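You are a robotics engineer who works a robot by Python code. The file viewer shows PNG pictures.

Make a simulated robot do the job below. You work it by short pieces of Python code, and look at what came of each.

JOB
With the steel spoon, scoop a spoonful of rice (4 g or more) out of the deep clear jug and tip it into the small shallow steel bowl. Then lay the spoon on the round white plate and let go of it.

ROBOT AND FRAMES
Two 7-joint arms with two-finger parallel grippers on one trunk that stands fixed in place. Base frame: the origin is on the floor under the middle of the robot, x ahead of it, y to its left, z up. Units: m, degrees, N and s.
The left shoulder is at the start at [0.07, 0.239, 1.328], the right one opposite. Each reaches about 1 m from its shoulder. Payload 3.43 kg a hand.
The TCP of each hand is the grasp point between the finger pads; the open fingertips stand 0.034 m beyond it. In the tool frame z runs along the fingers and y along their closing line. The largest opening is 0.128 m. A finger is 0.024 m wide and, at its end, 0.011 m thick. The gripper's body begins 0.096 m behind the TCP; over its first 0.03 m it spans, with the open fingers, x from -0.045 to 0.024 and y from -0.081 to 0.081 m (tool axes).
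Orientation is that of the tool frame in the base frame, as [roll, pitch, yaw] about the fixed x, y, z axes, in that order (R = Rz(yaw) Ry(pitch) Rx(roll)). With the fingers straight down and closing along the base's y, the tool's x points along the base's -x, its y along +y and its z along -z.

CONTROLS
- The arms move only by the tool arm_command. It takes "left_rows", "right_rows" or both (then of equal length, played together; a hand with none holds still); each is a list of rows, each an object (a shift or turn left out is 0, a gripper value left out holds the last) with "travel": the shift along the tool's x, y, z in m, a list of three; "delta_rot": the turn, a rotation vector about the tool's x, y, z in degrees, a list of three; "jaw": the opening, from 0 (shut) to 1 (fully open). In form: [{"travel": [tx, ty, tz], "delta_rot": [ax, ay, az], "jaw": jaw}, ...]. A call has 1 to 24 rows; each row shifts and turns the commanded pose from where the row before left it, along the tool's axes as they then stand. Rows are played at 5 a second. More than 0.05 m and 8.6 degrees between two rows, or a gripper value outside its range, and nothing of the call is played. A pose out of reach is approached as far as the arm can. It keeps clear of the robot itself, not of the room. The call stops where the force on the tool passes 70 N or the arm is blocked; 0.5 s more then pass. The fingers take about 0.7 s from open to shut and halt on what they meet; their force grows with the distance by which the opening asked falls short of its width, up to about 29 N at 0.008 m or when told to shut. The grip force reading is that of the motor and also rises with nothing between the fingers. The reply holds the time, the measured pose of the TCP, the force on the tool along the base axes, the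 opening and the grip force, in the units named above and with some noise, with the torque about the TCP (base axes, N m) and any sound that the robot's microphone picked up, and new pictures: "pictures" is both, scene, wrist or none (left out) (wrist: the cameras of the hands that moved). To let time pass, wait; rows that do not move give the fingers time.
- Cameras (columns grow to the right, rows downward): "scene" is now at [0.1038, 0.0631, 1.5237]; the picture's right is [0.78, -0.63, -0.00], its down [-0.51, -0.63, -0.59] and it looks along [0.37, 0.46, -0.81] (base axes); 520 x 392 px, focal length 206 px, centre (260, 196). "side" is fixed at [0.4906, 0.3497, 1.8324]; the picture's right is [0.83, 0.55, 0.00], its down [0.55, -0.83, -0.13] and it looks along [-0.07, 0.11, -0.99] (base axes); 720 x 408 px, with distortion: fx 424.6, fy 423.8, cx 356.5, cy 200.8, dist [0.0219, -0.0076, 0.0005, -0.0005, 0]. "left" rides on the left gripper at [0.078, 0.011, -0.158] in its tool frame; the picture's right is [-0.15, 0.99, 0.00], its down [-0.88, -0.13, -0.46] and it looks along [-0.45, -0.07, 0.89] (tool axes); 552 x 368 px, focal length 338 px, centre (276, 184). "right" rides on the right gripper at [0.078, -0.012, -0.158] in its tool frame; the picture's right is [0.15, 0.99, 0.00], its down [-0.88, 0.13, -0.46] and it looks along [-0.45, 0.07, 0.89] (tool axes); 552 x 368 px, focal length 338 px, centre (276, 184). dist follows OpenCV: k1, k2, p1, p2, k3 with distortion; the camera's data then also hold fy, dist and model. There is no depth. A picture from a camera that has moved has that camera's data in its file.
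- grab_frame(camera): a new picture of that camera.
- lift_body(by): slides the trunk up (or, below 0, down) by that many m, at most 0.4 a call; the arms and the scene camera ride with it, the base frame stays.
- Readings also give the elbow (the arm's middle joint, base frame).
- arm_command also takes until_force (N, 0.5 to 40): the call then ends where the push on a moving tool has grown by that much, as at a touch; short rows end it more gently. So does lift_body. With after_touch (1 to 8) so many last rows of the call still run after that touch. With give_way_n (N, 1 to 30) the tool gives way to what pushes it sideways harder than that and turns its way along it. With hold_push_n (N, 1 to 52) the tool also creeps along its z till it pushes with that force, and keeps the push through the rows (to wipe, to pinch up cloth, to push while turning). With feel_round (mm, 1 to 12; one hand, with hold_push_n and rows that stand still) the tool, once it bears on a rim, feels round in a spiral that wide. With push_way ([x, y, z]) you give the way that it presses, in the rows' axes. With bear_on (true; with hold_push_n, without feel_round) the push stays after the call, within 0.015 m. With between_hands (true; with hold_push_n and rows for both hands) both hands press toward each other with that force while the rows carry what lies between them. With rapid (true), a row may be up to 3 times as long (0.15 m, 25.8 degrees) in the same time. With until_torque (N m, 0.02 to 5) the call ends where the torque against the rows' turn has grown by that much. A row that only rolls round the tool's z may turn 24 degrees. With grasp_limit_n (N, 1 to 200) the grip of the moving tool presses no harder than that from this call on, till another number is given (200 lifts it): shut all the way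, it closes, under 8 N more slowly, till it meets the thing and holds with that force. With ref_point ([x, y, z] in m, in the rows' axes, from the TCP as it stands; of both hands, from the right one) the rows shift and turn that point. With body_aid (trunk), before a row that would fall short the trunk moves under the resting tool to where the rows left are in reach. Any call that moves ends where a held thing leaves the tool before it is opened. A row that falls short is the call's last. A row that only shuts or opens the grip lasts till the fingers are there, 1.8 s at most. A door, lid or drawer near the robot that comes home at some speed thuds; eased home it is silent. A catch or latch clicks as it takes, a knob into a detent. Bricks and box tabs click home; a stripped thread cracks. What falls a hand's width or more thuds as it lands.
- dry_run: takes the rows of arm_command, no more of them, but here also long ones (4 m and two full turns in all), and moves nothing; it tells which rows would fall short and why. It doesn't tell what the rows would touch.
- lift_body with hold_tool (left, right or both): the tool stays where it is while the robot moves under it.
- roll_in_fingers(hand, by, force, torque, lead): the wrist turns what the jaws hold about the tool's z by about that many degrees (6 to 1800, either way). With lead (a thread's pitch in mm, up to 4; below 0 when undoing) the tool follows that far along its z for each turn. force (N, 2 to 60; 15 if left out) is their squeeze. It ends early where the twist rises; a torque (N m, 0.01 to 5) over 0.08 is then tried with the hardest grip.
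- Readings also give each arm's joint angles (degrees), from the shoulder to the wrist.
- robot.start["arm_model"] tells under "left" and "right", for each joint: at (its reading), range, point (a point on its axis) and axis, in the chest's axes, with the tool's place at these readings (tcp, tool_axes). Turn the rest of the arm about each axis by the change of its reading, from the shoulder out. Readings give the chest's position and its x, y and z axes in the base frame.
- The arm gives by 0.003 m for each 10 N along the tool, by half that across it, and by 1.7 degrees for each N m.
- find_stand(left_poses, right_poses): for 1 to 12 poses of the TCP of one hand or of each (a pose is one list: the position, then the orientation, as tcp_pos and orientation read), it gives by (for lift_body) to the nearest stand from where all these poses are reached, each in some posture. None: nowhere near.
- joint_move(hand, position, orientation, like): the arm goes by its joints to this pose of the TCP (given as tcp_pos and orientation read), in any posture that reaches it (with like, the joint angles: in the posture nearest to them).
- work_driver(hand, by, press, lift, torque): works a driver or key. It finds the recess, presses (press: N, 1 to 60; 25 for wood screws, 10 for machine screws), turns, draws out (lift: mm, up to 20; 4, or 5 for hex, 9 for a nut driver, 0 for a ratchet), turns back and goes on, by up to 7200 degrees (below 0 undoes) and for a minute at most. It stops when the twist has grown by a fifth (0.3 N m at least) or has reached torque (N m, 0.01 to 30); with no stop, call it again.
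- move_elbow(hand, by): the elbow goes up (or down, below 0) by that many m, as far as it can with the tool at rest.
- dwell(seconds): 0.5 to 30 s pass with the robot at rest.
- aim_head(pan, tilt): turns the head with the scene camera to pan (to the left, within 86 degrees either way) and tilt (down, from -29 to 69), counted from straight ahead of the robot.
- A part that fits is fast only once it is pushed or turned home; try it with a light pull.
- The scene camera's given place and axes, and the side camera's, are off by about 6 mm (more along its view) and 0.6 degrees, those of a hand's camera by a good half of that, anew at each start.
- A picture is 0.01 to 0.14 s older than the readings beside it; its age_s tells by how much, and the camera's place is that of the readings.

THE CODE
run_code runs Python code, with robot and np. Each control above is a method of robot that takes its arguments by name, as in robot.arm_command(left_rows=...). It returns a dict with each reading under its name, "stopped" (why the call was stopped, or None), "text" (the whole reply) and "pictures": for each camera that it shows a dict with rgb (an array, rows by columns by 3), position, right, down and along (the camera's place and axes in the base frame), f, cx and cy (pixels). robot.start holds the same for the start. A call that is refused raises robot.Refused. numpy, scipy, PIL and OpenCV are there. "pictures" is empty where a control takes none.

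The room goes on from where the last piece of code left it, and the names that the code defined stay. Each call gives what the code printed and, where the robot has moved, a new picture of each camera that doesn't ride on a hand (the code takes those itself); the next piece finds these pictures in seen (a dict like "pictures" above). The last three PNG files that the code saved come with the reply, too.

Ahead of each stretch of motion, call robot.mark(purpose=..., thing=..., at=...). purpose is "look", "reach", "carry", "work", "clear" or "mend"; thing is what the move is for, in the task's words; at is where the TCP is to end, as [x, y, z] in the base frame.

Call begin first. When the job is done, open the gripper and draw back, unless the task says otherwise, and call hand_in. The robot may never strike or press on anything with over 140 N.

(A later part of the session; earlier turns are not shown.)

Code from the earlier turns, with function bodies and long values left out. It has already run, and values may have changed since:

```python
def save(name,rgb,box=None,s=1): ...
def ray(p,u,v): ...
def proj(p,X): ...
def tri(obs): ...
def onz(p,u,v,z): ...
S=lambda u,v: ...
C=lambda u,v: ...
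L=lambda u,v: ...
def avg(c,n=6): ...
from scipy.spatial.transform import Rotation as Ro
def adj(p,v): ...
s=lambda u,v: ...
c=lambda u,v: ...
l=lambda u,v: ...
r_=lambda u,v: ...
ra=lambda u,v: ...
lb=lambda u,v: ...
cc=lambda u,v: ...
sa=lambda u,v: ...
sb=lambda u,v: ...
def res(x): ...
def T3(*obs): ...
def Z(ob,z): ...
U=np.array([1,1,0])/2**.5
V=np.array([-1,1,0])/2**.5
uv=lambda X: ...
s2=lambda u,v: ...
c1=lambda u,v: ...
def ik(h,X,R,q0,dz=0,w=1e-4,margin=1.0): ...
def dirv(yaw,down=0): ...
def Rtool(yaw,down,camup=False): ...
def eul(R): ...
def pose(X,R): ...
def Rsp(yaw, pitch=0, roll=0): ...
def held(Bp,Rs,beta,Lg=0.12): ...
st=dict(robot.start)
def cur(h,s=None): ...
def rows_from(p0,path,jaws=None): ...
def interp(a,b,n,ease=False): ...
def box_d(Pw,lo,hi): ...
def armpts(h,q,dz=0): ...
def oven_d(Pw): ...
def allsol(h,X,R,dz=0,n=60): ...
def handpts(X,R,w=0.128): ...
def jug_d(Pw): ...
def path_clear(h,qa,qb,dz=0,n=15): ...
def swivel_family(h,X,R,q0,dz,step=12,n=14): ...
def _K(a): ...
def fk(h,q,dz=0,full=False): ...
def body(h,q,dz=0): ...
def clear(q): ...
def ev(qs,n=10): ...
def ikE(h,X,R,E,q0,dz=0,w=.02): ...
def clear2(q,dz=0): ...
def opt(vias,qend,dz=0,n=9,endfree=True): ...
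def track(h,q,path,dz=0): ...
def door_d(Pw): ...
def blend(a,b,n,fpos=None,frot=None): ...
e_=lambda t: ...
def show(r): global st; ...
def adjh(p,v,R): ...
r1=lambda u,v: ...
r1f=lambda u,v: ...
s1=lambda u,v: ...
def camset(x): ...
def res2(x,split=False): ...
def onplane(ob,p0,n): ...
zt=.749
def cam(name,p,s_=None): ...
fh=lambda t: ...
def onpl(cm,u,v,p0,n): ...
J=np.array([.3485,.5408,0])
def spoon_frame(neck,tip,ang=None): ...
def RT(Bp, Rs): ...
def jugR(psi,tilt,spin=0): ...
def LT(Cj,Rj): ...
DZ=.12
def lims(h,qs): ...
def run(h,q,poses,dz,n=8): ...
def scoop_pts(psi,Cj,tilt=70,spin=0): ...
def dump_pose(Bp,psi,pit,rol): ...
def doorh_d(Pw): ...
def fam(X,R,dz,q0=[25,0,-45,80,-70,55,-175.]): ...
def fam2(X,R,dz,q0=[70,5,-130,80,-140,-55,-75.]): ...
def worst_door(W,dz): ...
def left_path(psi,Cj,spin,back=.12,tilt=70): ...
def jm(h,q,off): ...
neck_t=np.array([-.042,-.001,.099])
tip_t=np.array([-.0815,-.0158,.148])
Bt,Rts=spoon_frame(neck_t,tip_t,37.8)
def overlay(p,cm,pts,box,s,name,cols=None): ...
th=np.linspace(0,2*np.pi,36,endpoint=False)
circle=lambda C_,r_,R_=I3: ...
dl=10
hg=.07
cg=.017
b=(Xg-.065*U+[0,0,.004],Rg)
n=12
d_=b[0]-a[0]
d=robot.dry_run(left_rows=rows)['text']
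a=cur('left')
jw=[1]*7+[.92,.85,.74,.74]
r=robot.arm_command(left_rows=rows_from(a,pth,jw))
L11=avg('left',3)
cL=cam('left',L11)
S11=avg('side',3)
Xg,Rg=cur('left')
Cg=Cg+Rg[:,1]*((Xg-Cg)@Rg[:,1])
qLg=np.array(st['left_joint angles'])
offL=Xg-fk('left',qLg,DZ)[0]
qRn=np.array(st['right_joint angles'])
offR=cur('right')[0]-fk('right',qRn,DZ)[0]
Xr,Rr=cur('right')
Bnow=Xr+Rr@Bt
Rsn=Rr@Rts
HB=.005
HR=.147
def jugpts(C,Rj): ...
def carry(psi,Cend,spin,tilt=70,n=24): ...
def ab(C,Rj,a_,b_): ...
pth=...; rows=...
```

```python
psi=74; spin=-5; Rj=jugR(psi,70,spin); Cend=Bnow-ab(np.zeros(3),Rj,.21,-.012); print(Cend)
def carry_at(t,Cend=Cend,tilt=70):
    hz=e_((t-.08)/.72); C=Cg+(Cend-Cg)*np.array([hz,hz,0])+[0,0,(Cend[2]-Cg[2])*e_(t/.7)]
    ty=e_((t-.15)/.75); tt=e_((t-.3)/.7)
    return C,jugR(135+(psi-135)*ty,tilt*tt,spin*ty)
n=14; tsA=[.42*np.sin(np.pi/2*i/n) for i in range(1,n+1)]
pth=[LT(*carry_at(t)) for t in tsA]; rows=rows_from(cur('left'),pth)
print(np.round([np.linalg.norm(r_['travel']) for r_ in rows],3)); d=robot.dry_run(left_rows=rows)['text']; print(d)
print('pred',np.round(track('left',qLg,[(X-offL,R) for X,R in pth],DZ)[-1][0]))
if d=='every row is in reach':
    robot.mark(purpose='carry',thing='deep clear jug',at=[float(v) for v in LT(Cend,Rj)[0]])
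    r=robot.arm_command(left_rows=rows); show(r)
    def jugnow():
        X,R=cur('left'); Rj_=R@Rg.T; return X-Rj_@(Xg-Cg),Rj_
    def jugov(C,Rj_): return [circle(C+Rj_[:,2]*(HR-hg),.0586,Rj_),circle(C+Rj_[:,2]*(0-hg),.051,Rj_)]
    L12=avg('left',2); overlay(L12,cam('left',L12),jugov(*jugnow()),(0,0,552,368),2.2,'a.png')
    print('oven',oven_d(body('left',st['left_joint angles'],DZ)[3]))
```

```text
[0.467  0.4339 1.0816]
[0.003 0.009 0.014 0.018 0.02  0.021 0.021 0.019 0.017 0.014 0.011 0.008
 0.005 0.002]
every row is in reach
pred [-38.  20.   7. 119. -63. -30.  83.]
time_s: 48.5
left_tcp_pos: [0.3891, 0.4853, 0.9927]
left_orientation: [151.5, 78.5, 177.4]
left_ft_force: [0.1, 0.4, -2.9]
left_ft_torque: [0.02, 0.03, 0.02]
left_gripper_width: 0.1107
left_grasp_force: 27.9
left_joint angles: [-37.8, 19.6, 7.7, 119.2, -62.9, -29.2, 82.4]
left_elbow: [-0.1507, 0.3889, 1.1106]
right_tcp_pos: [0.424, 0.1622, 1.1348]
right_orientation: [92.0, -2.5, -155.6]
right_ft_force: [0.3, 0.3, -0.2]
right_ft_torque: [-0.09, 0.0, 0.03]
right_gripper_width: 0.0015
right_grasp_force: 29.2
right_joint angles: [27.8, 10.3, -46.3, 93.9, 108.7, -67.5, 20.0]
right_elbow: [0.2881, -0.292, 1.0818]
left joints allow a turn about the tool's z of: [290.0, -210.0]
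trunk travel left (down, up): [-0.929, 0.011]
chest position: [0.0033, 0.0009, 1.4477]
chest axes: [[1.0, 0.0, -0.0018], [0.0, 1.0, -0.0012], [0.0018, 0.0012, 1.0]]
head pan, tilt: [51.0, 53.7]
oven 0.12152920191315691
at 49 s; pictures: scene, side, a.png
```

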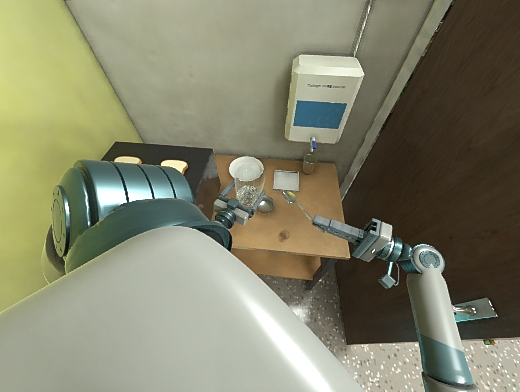

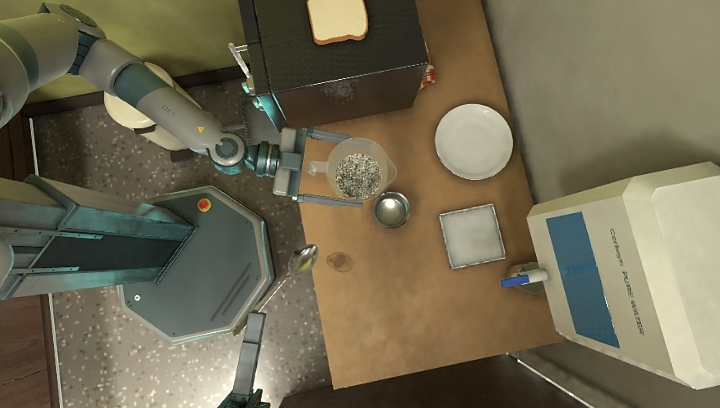

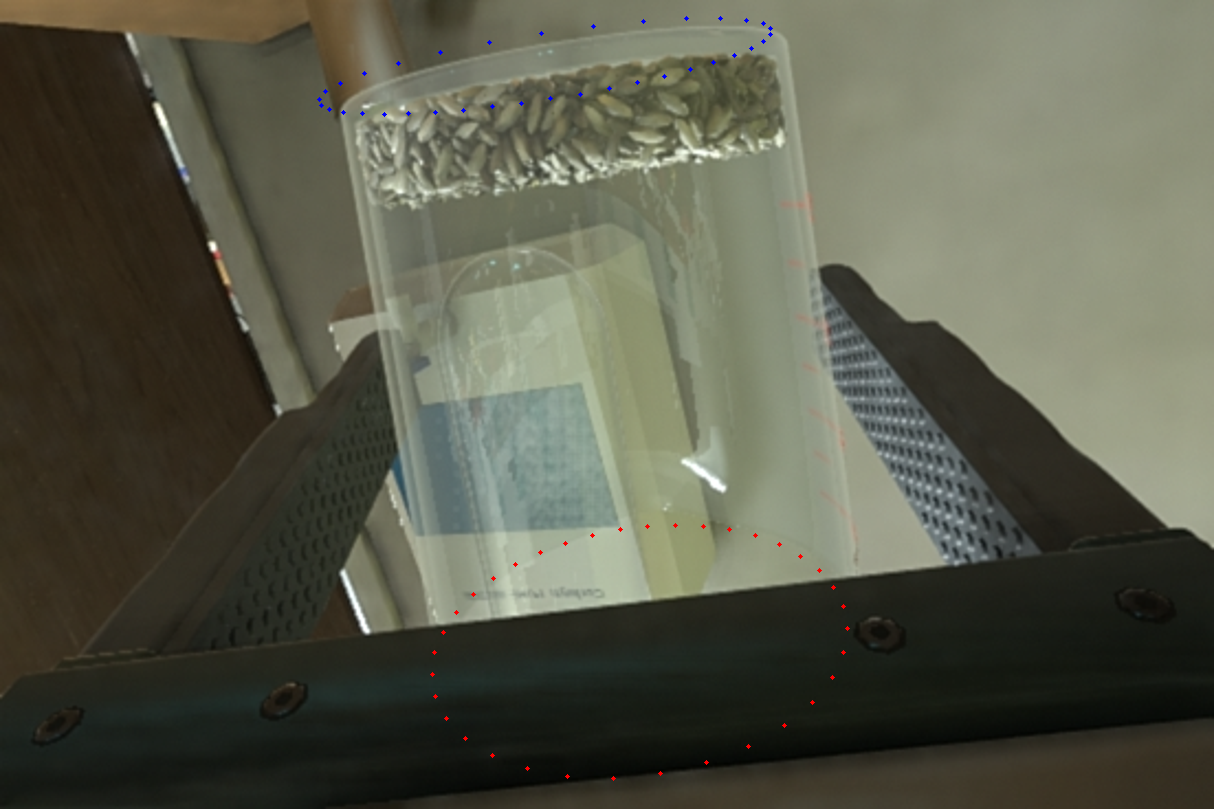

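```python
n=22; tsB=[.42+.58*(i/n)**1.25 for i in range(1,n+1)]
pth=[LT(*carry_at(t)) for t in tsB]; rows=rows_from(cur('left'),pth)
print(np.round([np.linalg.norm(r_['delta_rot']) for r_ in rows],1)); d=robot.dry_run(left_rows=rows)['text']; print(d)
Xr,Rr=cur('right'); Sp=Xr+np.array([neck_t,tip_t,Bt])@Rr.T
print('spoon gap',min(np.linalg.norm(jugpts(*carry_at(t))[:,None]-Sp[None],axis=2).min() for t in tsB))
if d=='every row is in reach':
    r=robot.arm_command(left_rows=rows); show(r)
    print('oven',oven_d(body('left',st['left_joint angles'],DZ)[3]))
    L13=avg('left',2); overlay(L13,cam('left',L13),jugov(*jugnow()),(0,0,552,368),2.2,'a.png')
    S13=avg('side',4); overlay(S13,cam('side',S13),jugov(*jugnow()),(270,130,430,300),6,'b.png')
    C13=avg('scene',4); overlay(C13,cam('scene',C13),jugov(*jugnow()),(210,130,340,240),9,'c.png')
```

```text
[2.  2.7 3.2 3.6 4.  4.3 4.6 4.8 5.  5.1 5.2 5.2 5.1 4.9 4.6 4.2 3.7 3.2
 2.6 2.  1.3 0.4]
every row is in reach
spoon gap 0.02068664469465819
time_s: 53.5
left_tcp_pos: [0.4491, 0.4382, 1.0815]
left_orientation: [98.7, 18.7, 84.7]
left_ft_force: [-0.6, -0.8, -2.7]
left_ft_torque: [-0.05, 0.02, 0.04]
left_gripper_width: 0.1108
left_grasp_force: 28.7
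left_joint angles: [-42.5, 54.2, 2.7, 123.0, -75.5, -20.0, 49.7]
left_elbow: [-0.0722, 0.5897, 1.2433]
right_tcp_pos: [0.4239, 0.1623, 1.1348]
right_orientation: [92.0, -2.5, -155.6]
right_ft_force: [-0.1, -0.8, -0.1]
right_ft_torque: [-0.01, -0.02, -0.02]
right_gripper_width: 0.0015
right_grasp_force: 29.4
right_joint angles: [27.6, 10.4, -46.3, 93.8, 108.8, -67.6, 19.7]
right_elbow: [0.2866, -0.2928, 1.0853]
left joints allow a turn about the tool's z of: [230.0, -290.0]
trunk travel left (down, up): [-0.929, 0.011]
chest position: [0.0038, 0.002, 1.4505]
chest axes: [[1.0, 0.0, -0.0021], [0.0, 1.0, -0.0019], [0.0021, 0.0019, 1.0]]
head pan, tilt: [51.0, 53.7]
oven 0.11627852713327919
at 54 s; pictures: scene, side, a.png, b.png, c.png
```

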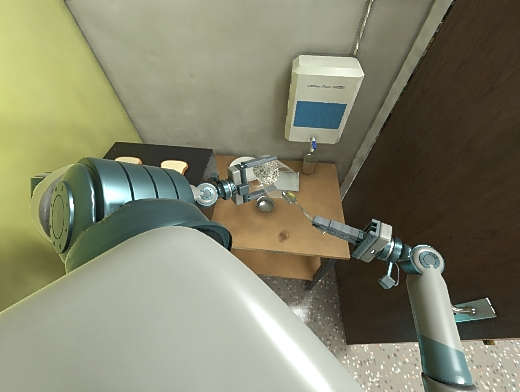

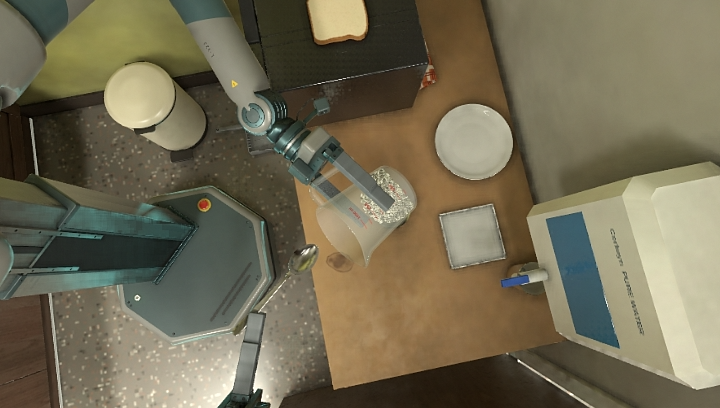

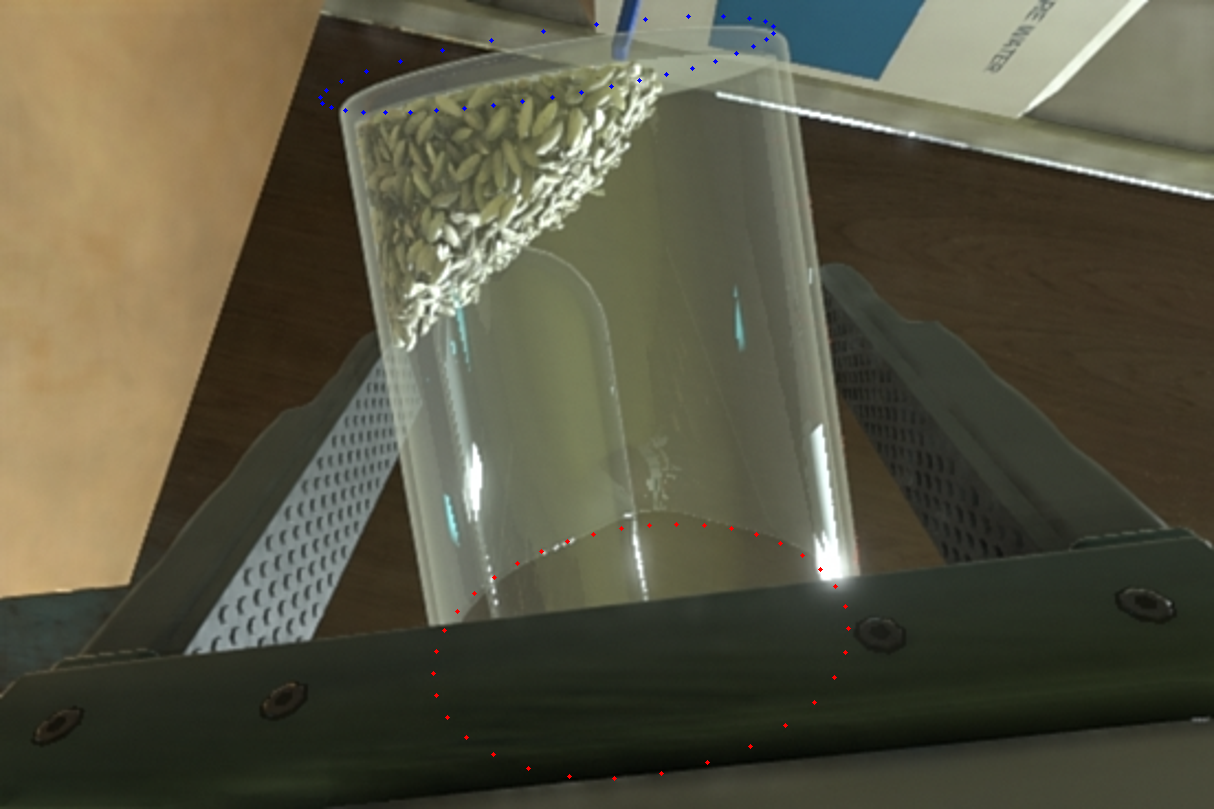

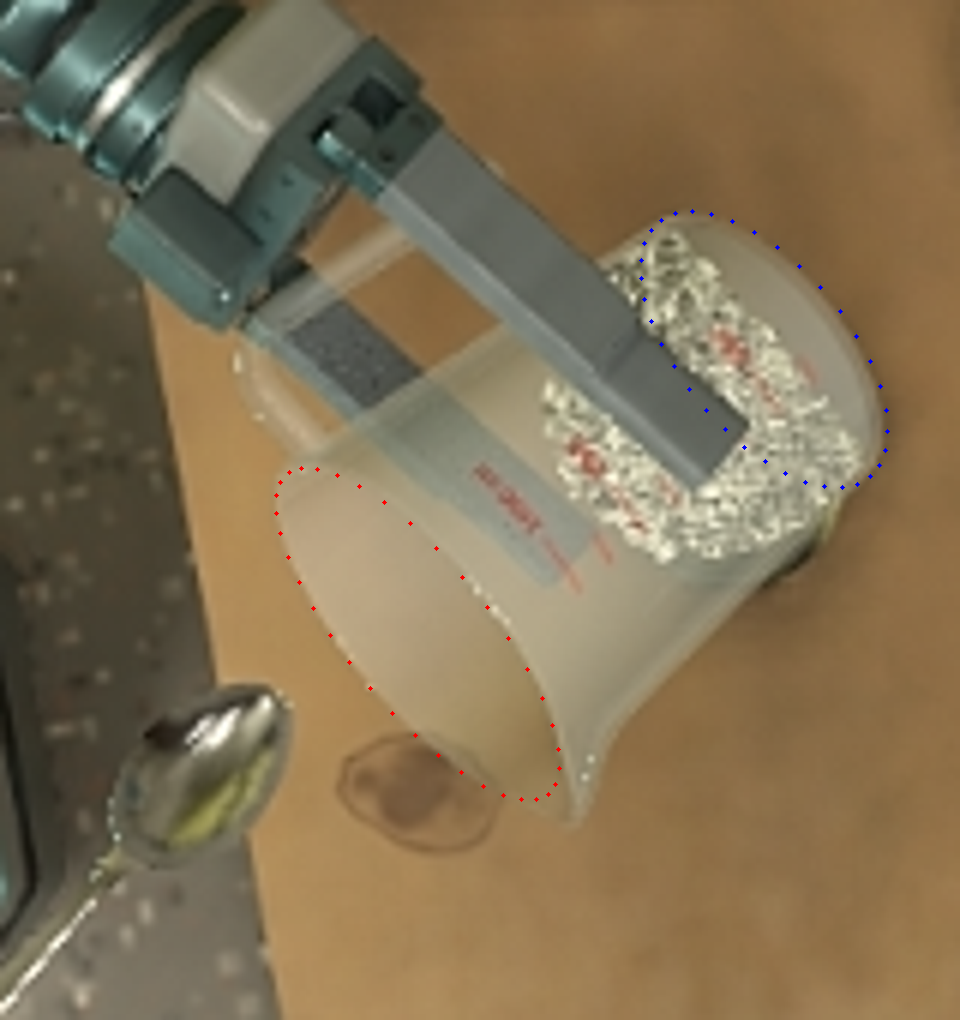

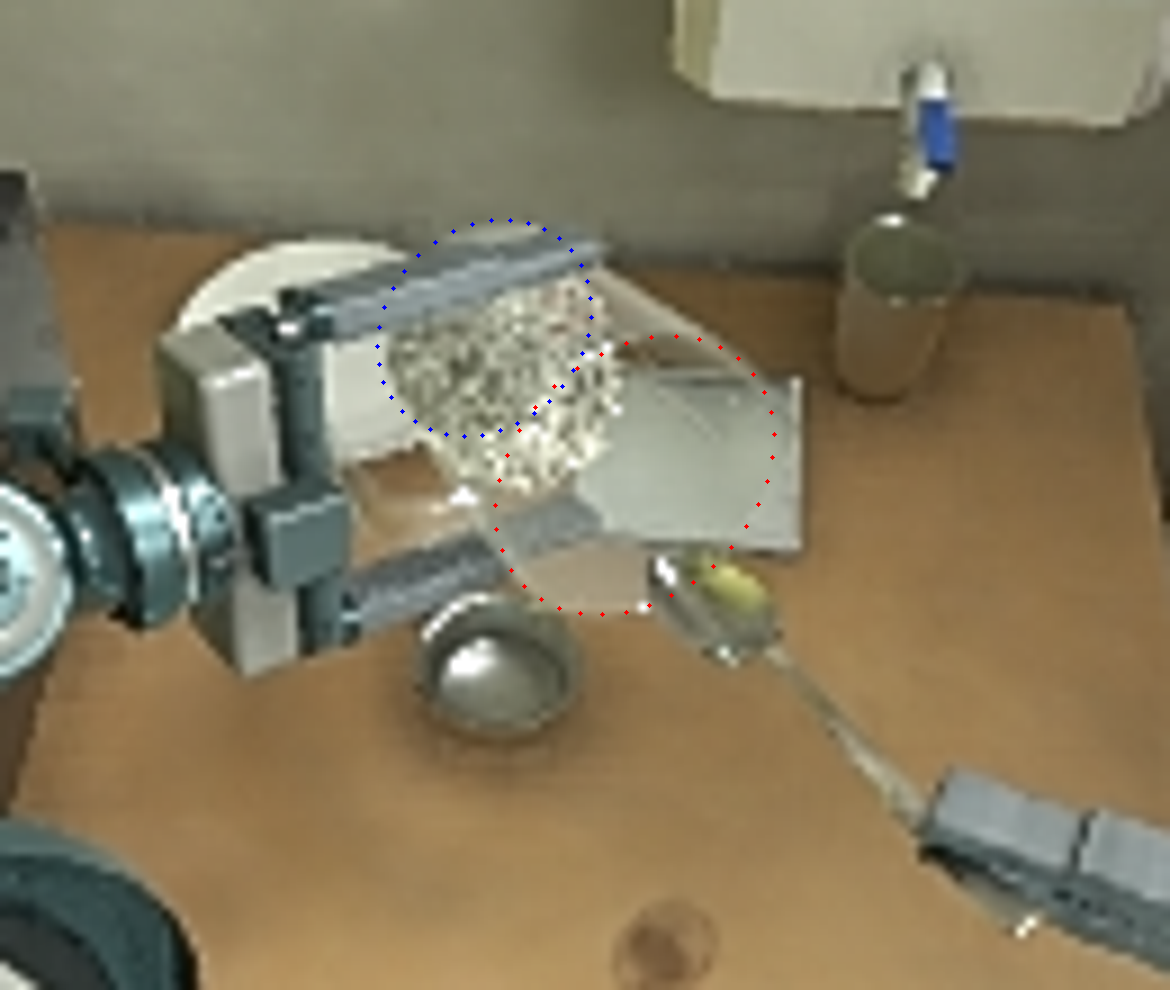

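```python
S13=avg('side',5); C13=avg('scene',5); cS,cC=cam('side',S13),cam('scene',C13)
X,R=cur('right'); pts=[X+np.array([tip_t,neck_t,[.034,.004,-.001]])@R.T]
overlay(S13,cS,pts,(225,235,335,355),9,'a.png'); overlay(C13,cC,pts,(270,175,360,250),13,'b.png')
R13=avg('right',2); save('c.png',R13['rgb'],s=2)
```

```text
at 54 s; pictures: a.png, b.png, c.png
```

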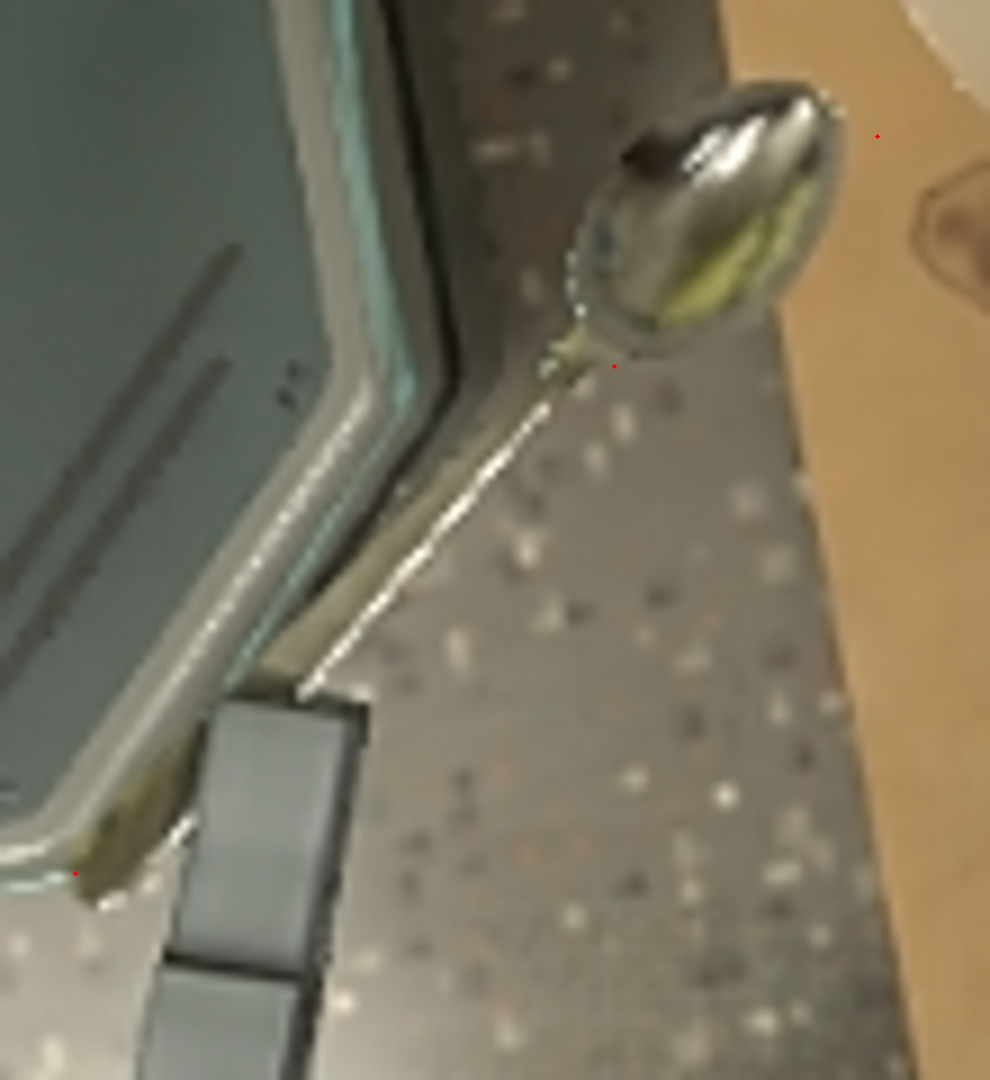

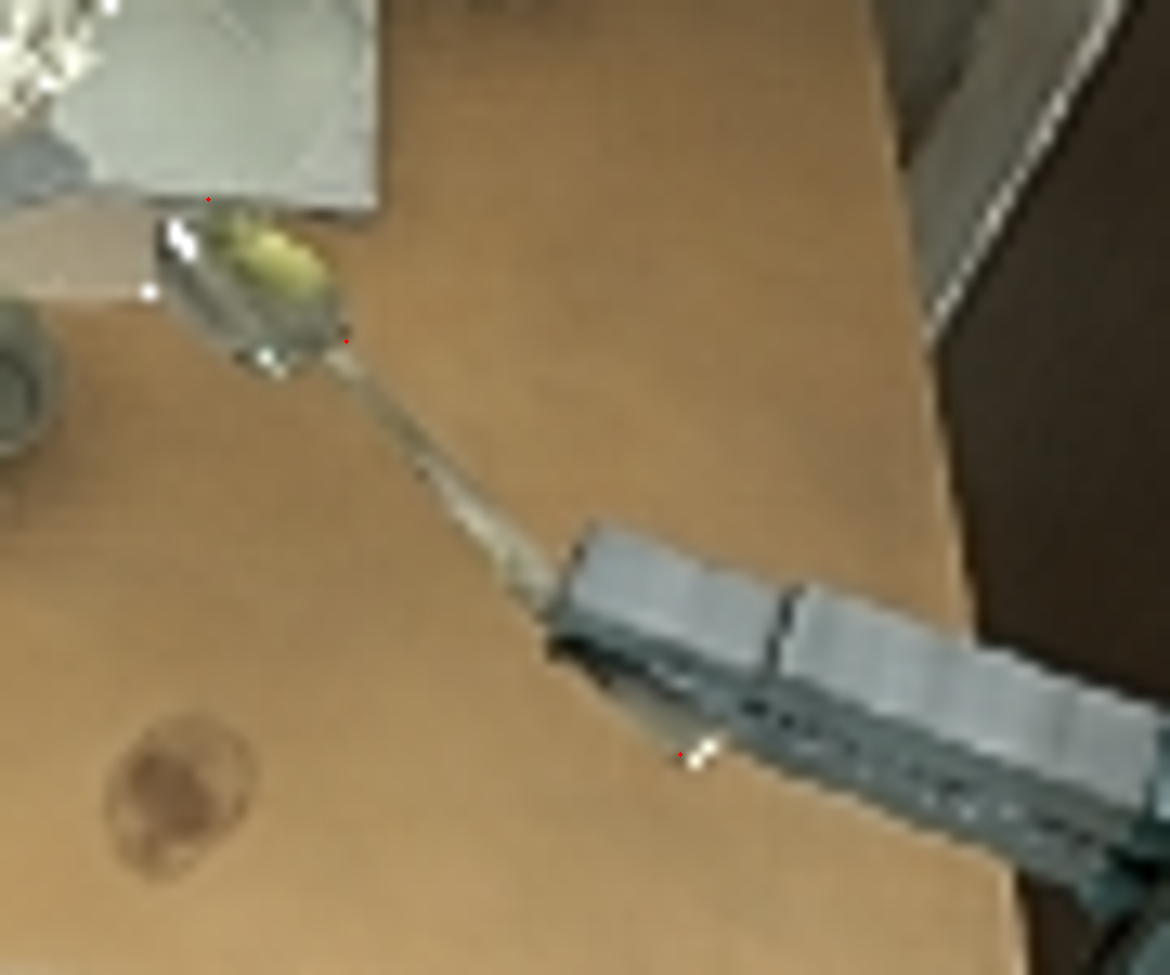

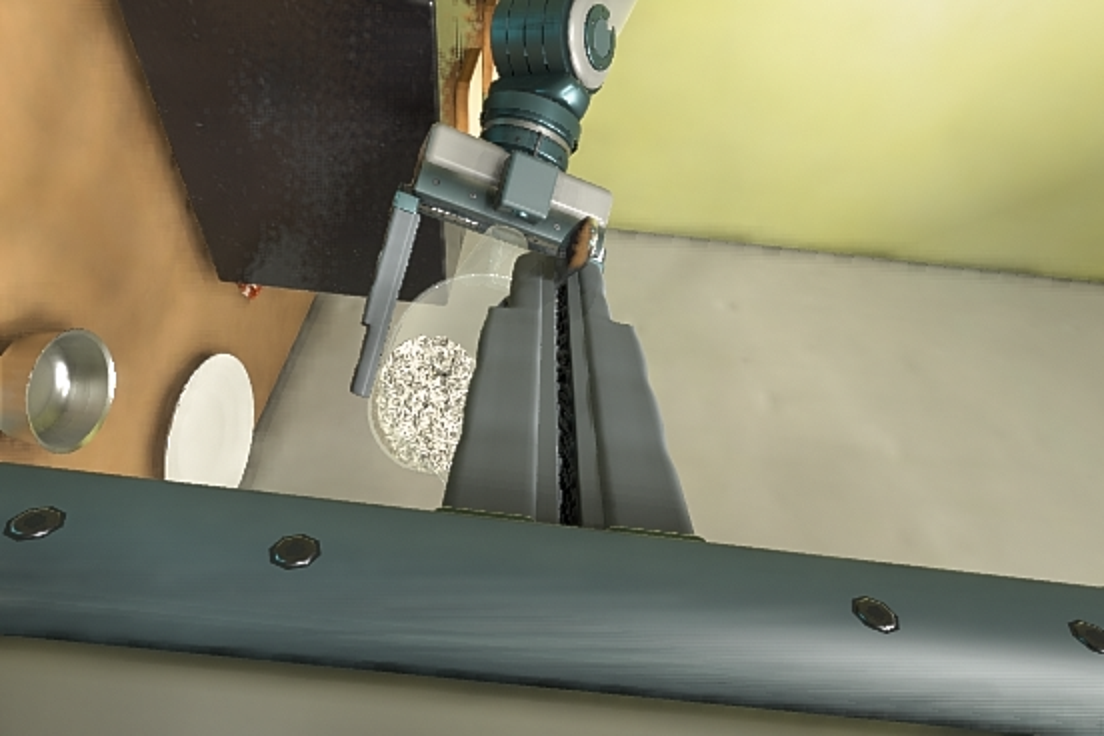

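```python
X,R=cur('right')
for nm,a_,b_ in [('tip',(832,100),(165,220)),('neck',(580,335),(333,350)),('end',(92,900),(705,755))]:
    Pw,er=tri([(cS,225+a_[0]/9,235+a_[1]/9),(cC,270+b_[0]/13,175+b_[1]/13)]); print(nm,Pw,er,R.T@(Pw-X))
for nm,a_,yy in [('tip',(832,100),-.016),('neck',(580,335),0),('end',(92,900),.004)]:
    print(nm,R.T@(onpl(cS,225+a_[0]/9,235+a_[1]/9,X+yy*R[:,1],R[:,1])-X))
# jug outline in the left camera: lower/upper wall and floor, in (a,b)
Cn,Rjn=jugnow(); axn=Rjn[:,2]; bn=np.array([0,0,1.])-axn*axn[2]; bn/=np.linalg.norm(bn); ln=np.cross(axn,bn)
cL=cam('left',L13)
def AB(Pw): d=Pw-Cn; return np.array([d@axn+hg-HB,d@bn,d@ln])
for nm,(u,v) in [('low out floor',(341,110)),('low in floor',(357,125)),('up out floor',(787,38)),('low out',(428,620)),('up out',(858,575)),('toe',(408,348)),('ricetop',(655,70)),('mid',(540,235))]:
    print(nm,AB(onpl(cL,u/2.2,v/2.2,Cn,ln)))
print(axn,np.degrees(np.arccos(axn[2])),ln)
```

```text
tip [0.4246 0.3315 1.1093] [0.0012, 0.0012] [-0.0716 -0.017   0.1545]
neck [0.414  0.2699 1.1318] [0.0016, 0.0016] [-0.0355  0.0021  0.102 ]
end [0.3982 0.1447 1.1384] [0.0002, 0.0002] [ 0.0308  0.0021 -0.0055]
tip [-0.0719 -0.016   0.1533]
neck [-0.035   0.      0.1036]
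end [ 0.0304  0.004  -0.0049]
low out floor [-0.0053 -0.052  -0.    ]
low in floor [-0.0013 -0.0489  0.    ]
up out floor [-0.0035  0.0539  0.    ]
low out [ 0.1378 -0.0629 -0.    ]
up out [0.1324 0.0625 0.    ]
toe [ 0.0547 -0.0492 -0.    ]
ricetop [-0.0018  0.0243 -0.    ]
mid [ 0.0307 -0.0087 -0.    ]
[-0.2562 -0.9044  0.3412] 70.05066112589073 [-0.9621  0.2725 -0.    ]
at 54 s; pictures: none, as the robot has not moved
```

```python
neck_t=np.array([-.0353,0,.103]); tip_t=np.array([-.0717,-.0156,.154])
Bt,Rts=spoon_frame(neck_t,tip_t,33.2)
psi=np.degrees(np.arctan2(-axn[1],-axn[0])); print(psi)
def SP(a_,b_,pit,roll=0,l_=0): return RT(Cn+axn*(a_+HB-hg)+bn*b_+ln*l_,Rsp(psi,pit,roll))
# spoon surface points in tool frame
bp=[[.0315*r_*np.cos(t),.02*r_*np.sin(t),-.0115*(1-r_**2)-.001] for r_ in [0,.4,.7,1] for t in th[::3]]
SPB=Bt+np.array(bp)@Rts.T; SPH=np.linspace(neck_t,[.007,0,.032],10)+[0,-.002,0]
def wall_gap(Pw):
    q=np.array([AB(p) for p in Pw]); r_=np.hypot(q[:,1],q[:,2]); rin=np.interp(q[:,0],[0,.142],[.0487,.057])
    g=np.where(q[:,0]<.142,np.minimum(np.where(r_<rin+.002,rin-r_,r_-rin-.004),np.where(r_<rin,q[:,0],9)),np.hypot(q[:,0]-.142,np.maximum(np.abs(r_-.0585)-.0015,0)))
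    return g.min()
fing=np.array([[x,y*(.001+t_),z] for x in [-.012,0,.012] for y in [-1,1] for z,t_ in [(.034,0),(.032,.009),(.02,.011),(.0,.011),(-.01,.018),(-.04,.02),(-.08,.024)]])
def gaps(p): X,R=p; return np.round([wall_gap(X+SPB@R.T),wall_gap(X+SPH@R.T),wall_gap(X+fing@R.T)],3)
from scipy.interpolate import PchipInterpolator
def spline(keys,n,ease=True):
    k=np.array(keys,float); s_=np.r_[0,np.cumsum(np.linalg.norm(np.diff(k,axis=0)*([1,1,.001]+[.001]*(k.shape[1]-3)),axis=1))]; s_/=s_[-1]
    t=np.arange(1,n+1)/n
    if ease: t=.35*t+.65*e_(t)
    return PchipInterpolator(s_,k)(t)
X,R=cur('right'); s0=AB(X+R@Bt); print(s0,Ro.from_matrix(R@Rts).as_euler('ZYX',degrees=True))
ins=blend((X,R),SP(.10,-.037,30),13,frot=lambda t:e_(t/.85))
print([gaps(p).tolist() for p in ins[3:]])
sk=[(.10,-.037,30),(.07,-.0365,30),(.047,-.035,30),(.045,-.028,27),(.048,-.015,21),(.055,.002,11),(.064,.013,2),(.085,.015,0)]
for k in spline(sk,22): print(np.round(k,3),gaps(SP(*k)))
rows=rows_from((X,R),ins); d=robot.dry_run(right_rows=rows)['text']; print(d)
if d=='every row is in reach' and min(gaps(p).min() for p in ins)>.003:
    robot.mark(purpose='work',thing='rice in the deep clear jug',at=[float(v) for v in SP(.047,-.035,30)[0]])
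    r=robot.arm_command(right_rows=rows); show(r)
    X,R=cur('right'); pts=[X+SPB@R.T,X+SPH@R.T]
    L14=avg('left',3); overlay(L14,cam('left',L14),pts,(130,0,430,300),3.6,'a.png')
    S14=avg('side',3); overlay(S14,cam('side',S14),pts,(270,150,430,310),6,'b.png')
```

```text
74.1840673235034
[ 0.2115 -0.0099  0.0085] [81.5225 17.0201  1.0431]
[[0.035, 0.083, 0.141], [0.028, 0.072, 0.131], [0.021, 0.059, 0.119], [0.016, 0.047, 0.107], [0.011, 0.037, 0.095], [0.008, 0.029, 0.085], [0.006, 0.024, 0.075], [0.004, 0.023, 0.068], [0.004, 0.023, 0.063], [0.004, 0.023, 0.062]]
[ 0.097 -0.037 30.   ] [0.004 0.023 0.059]
[ 0.094 -0.037 30.   ] [0.004 0.022 0.055]
[ 0.089 -0.037 30.   ] [0.004 0.022 0.051]
[ 0.084 -0.037 30.   ] [0.003 0.022 0.046]
[ 0.078 -0.037 30.   ] [0.003 0.022 0.04 ]
[ 0.071 -0.037 30.   ] [0.003 0.021 0.033]
[ 0.063 -0.036 30.   ] [0.003 0.021 0.026]
[ 0.055 -0.036 30.   ] [0.003 0.021 0.018]
[ 0.048 -0.035 30.   ] [0.003 0.021 0.013]
[ 0.045 -0.03  27.802] [0.009 0.023 0.012]
[ 0.046 -0.022 24.487] [0.014 0.025 0.013]
[ 0.048 -0.015 21.098] [0.016 0.026 0.014]
[ 0.05  -0.008 17.46 ] [0.019 0.026 0.015]
[ 0.053 -0.002 13.692] [0.021 0.027 0.015]
[0.056 0.004 9.83 ] [0.025 0.026 0.015]
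[0.059 0.009 5.281] [0.029 0.024 0.013]
[0.063 0.013 2.21 ] [0.027 0.024 0.013]
[0.068 0.014 1.236] [0.027 0.026 0.015]
[0.073 0.014 0.589] [0.027 0.027 0.018]
[0.078 0.015 0.209] [0.027 0.03  0.022]
[0.082 0.015 0.039] [0.027 0.032 0.026]
[0.085 0.015 0.   ] [0.027 0.034 0.029]
every row is in reach
time_s: 57.3
left_tcp_pos: [0.4495, 0.4381, 1.0813]
left_orientation: [98.7, 18.8, 84.8]
left_ft_force: [0.6, -0.6, -3.0]
left_ft_torque: [-0.04, 0.07, -0.04]
left_gripper_width: 0.1107
left_grasp_force: 28.7
left_joint angles: [-42.5, 54.3, 2.6, 123.1, -75.2, -20.2, 49.5]
left_elbow: [-0.0752, 0.5883, 1.2436]
right_tcp_pos: [0.4429, 0.2595, 1.1011]
right_orientation: [103.3, -8.7, -163.5]
right_ft_force: [0.0, 0.1, 0.0]
right_ft_torque: [-0.03, 0.0, -0.05]
right_gripper_width: 0.0015
right_grasp_force: 29.2
right_joint angles: [32.7, 2.5, -54.4, 87.8, 92.4, -58.2, 35.5]
right_elbow: [0.3169, -0.2309, 1.0989]
right joints allow a turn about the tool's z of: [170.0, -200.0]
trunk travel left (down, up): [-0.929, 0.011]
chest position: [0.0027, 0.0028, 1.4503]
chest axes: [[1.0, 0.0, -0.0023], [0.0, 1.0, -0.0023], [0.0023, 0.0023, 1.0]]
head pan, tilt: [51.0, 53.7]
at 57 s; pictures: scene, side, a.png, b.png
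```

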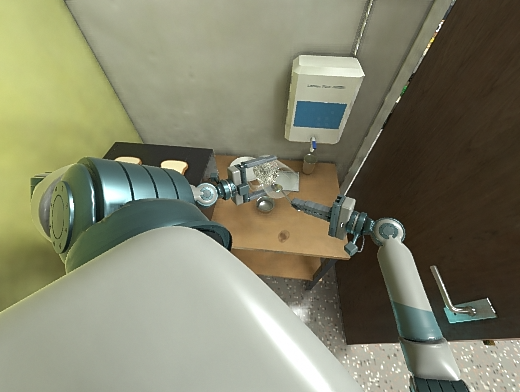

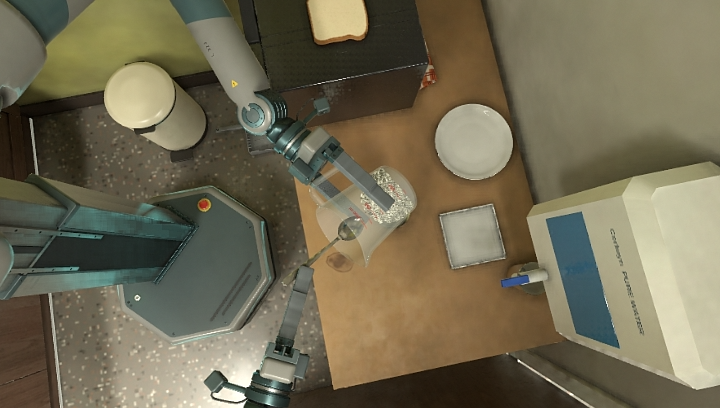

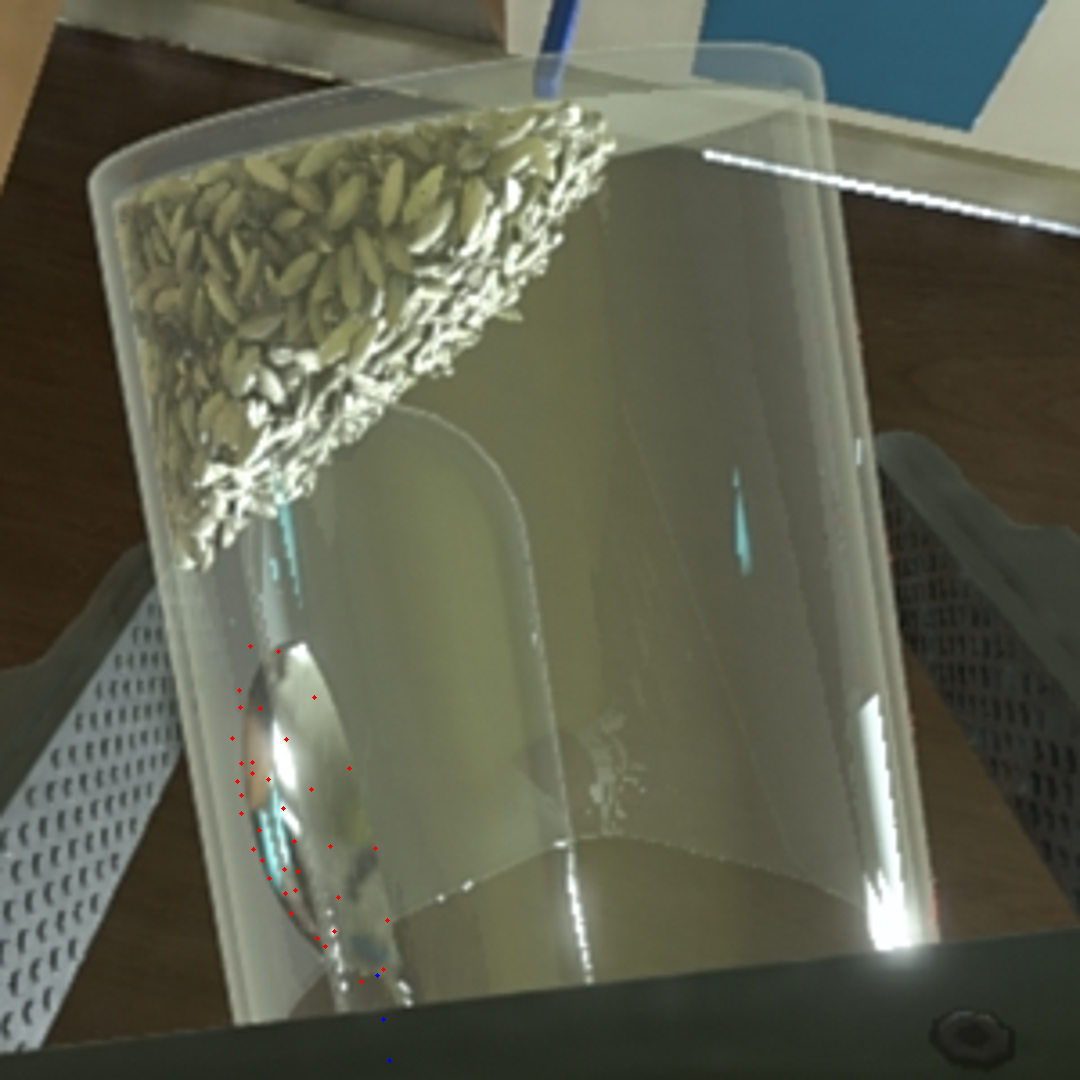

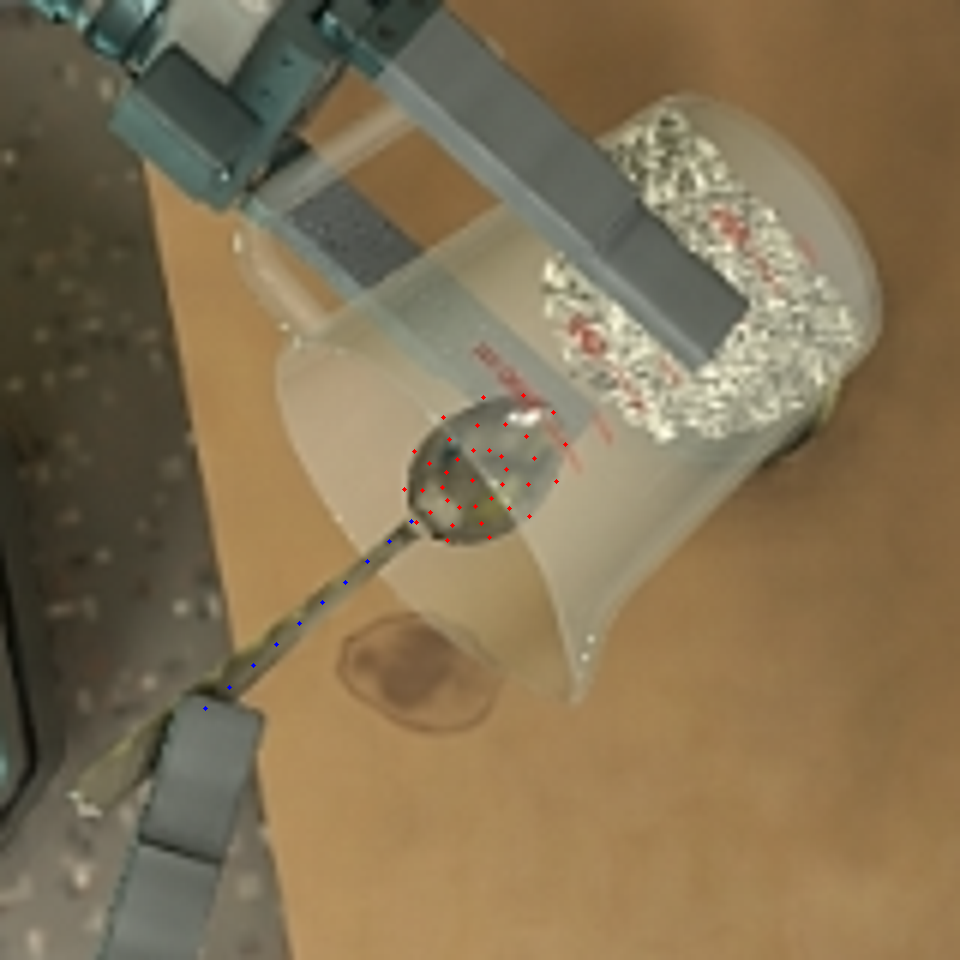

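```python
sk=[(.10,-.037,30),(.07,-.0375,30),(.046,-.036,30),(.044,-.028,27),(.047,-.015,21),(.054,.002,11),(.063,.013,3),(.08,.016,1)]
pth=[SP(*k) for k in spline(sk,24)]
rows=rows_from(cur('right'),pth); d=robot.dry_run(right_rows=rows)['text']; print(d)
if d=='every row is in reach':
    r=robot.arm_command(right_rows=rows,until_force=3.5); show(r)
    X,R=cur('right'); pts=[X+SPB[-12:]@R.T]; print(AB(X+R@Bt))
    L15=avg('left',3); overlay(L15,cam('left',L15),pts,(130,0,430,300),3.6,'a.png')
    S15=avg('side',3); overlay(S15,cam('side',S15),pts,(270,150,430,310),6,'b.png')
```

```text
every row is in reach
time_s: 62.9
left_tcp_pos: [0.4494, 0.438, 1.0814]
left_orientation: [98.7, 18.8, 84.8]
left_ft_force: [0.6, 0.2, -3.4]
left_ft_torque: [0.0, 0.04, 0.02]
left_gripper_width: 0.1107
left_grasp_force: 27.9
left_joint angles: [-42.6, 54.6, 2.6, 123.4, -74.6, -20.4, 49.1]
left_elbow: [-0.0739, 0.5895, 1.2447]
right_tcp_pos: [0.4511, 0.2891, 1.0755]
right_orientation: [79.4, 7.0, -163.3]
right_ft_force: [0.4, -1.0, 0.5]
right_ft_torque: [-0.04, -0.03, 0.0]
right_gripper_width: 0.0015
right_grasp_force: 29.3
right_joint angles: [25.4, -7.6, -44.8, 64.8, 114.9, -65.4, -14.1]
right_elbow: [0.27, -0.1583, 1.0772]
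right joints allow a turn about the tool's z of: [210.0, -30.0]
trunk travel left (down, up): [-0.929, 0.011]
chest position: [0.0028, 0.0036, 1.4492]
chest axes: [[1.0, 0.0, -0.0021], [0.0, 1.0, -0.0024], [0.0021, 0.0024, 1.0]]
head pan, tilt: [51.0, 53.7]
[0.0792 0.0143 0.0001]
at 67 s; pictures: scene, side, a.png, b.png
```

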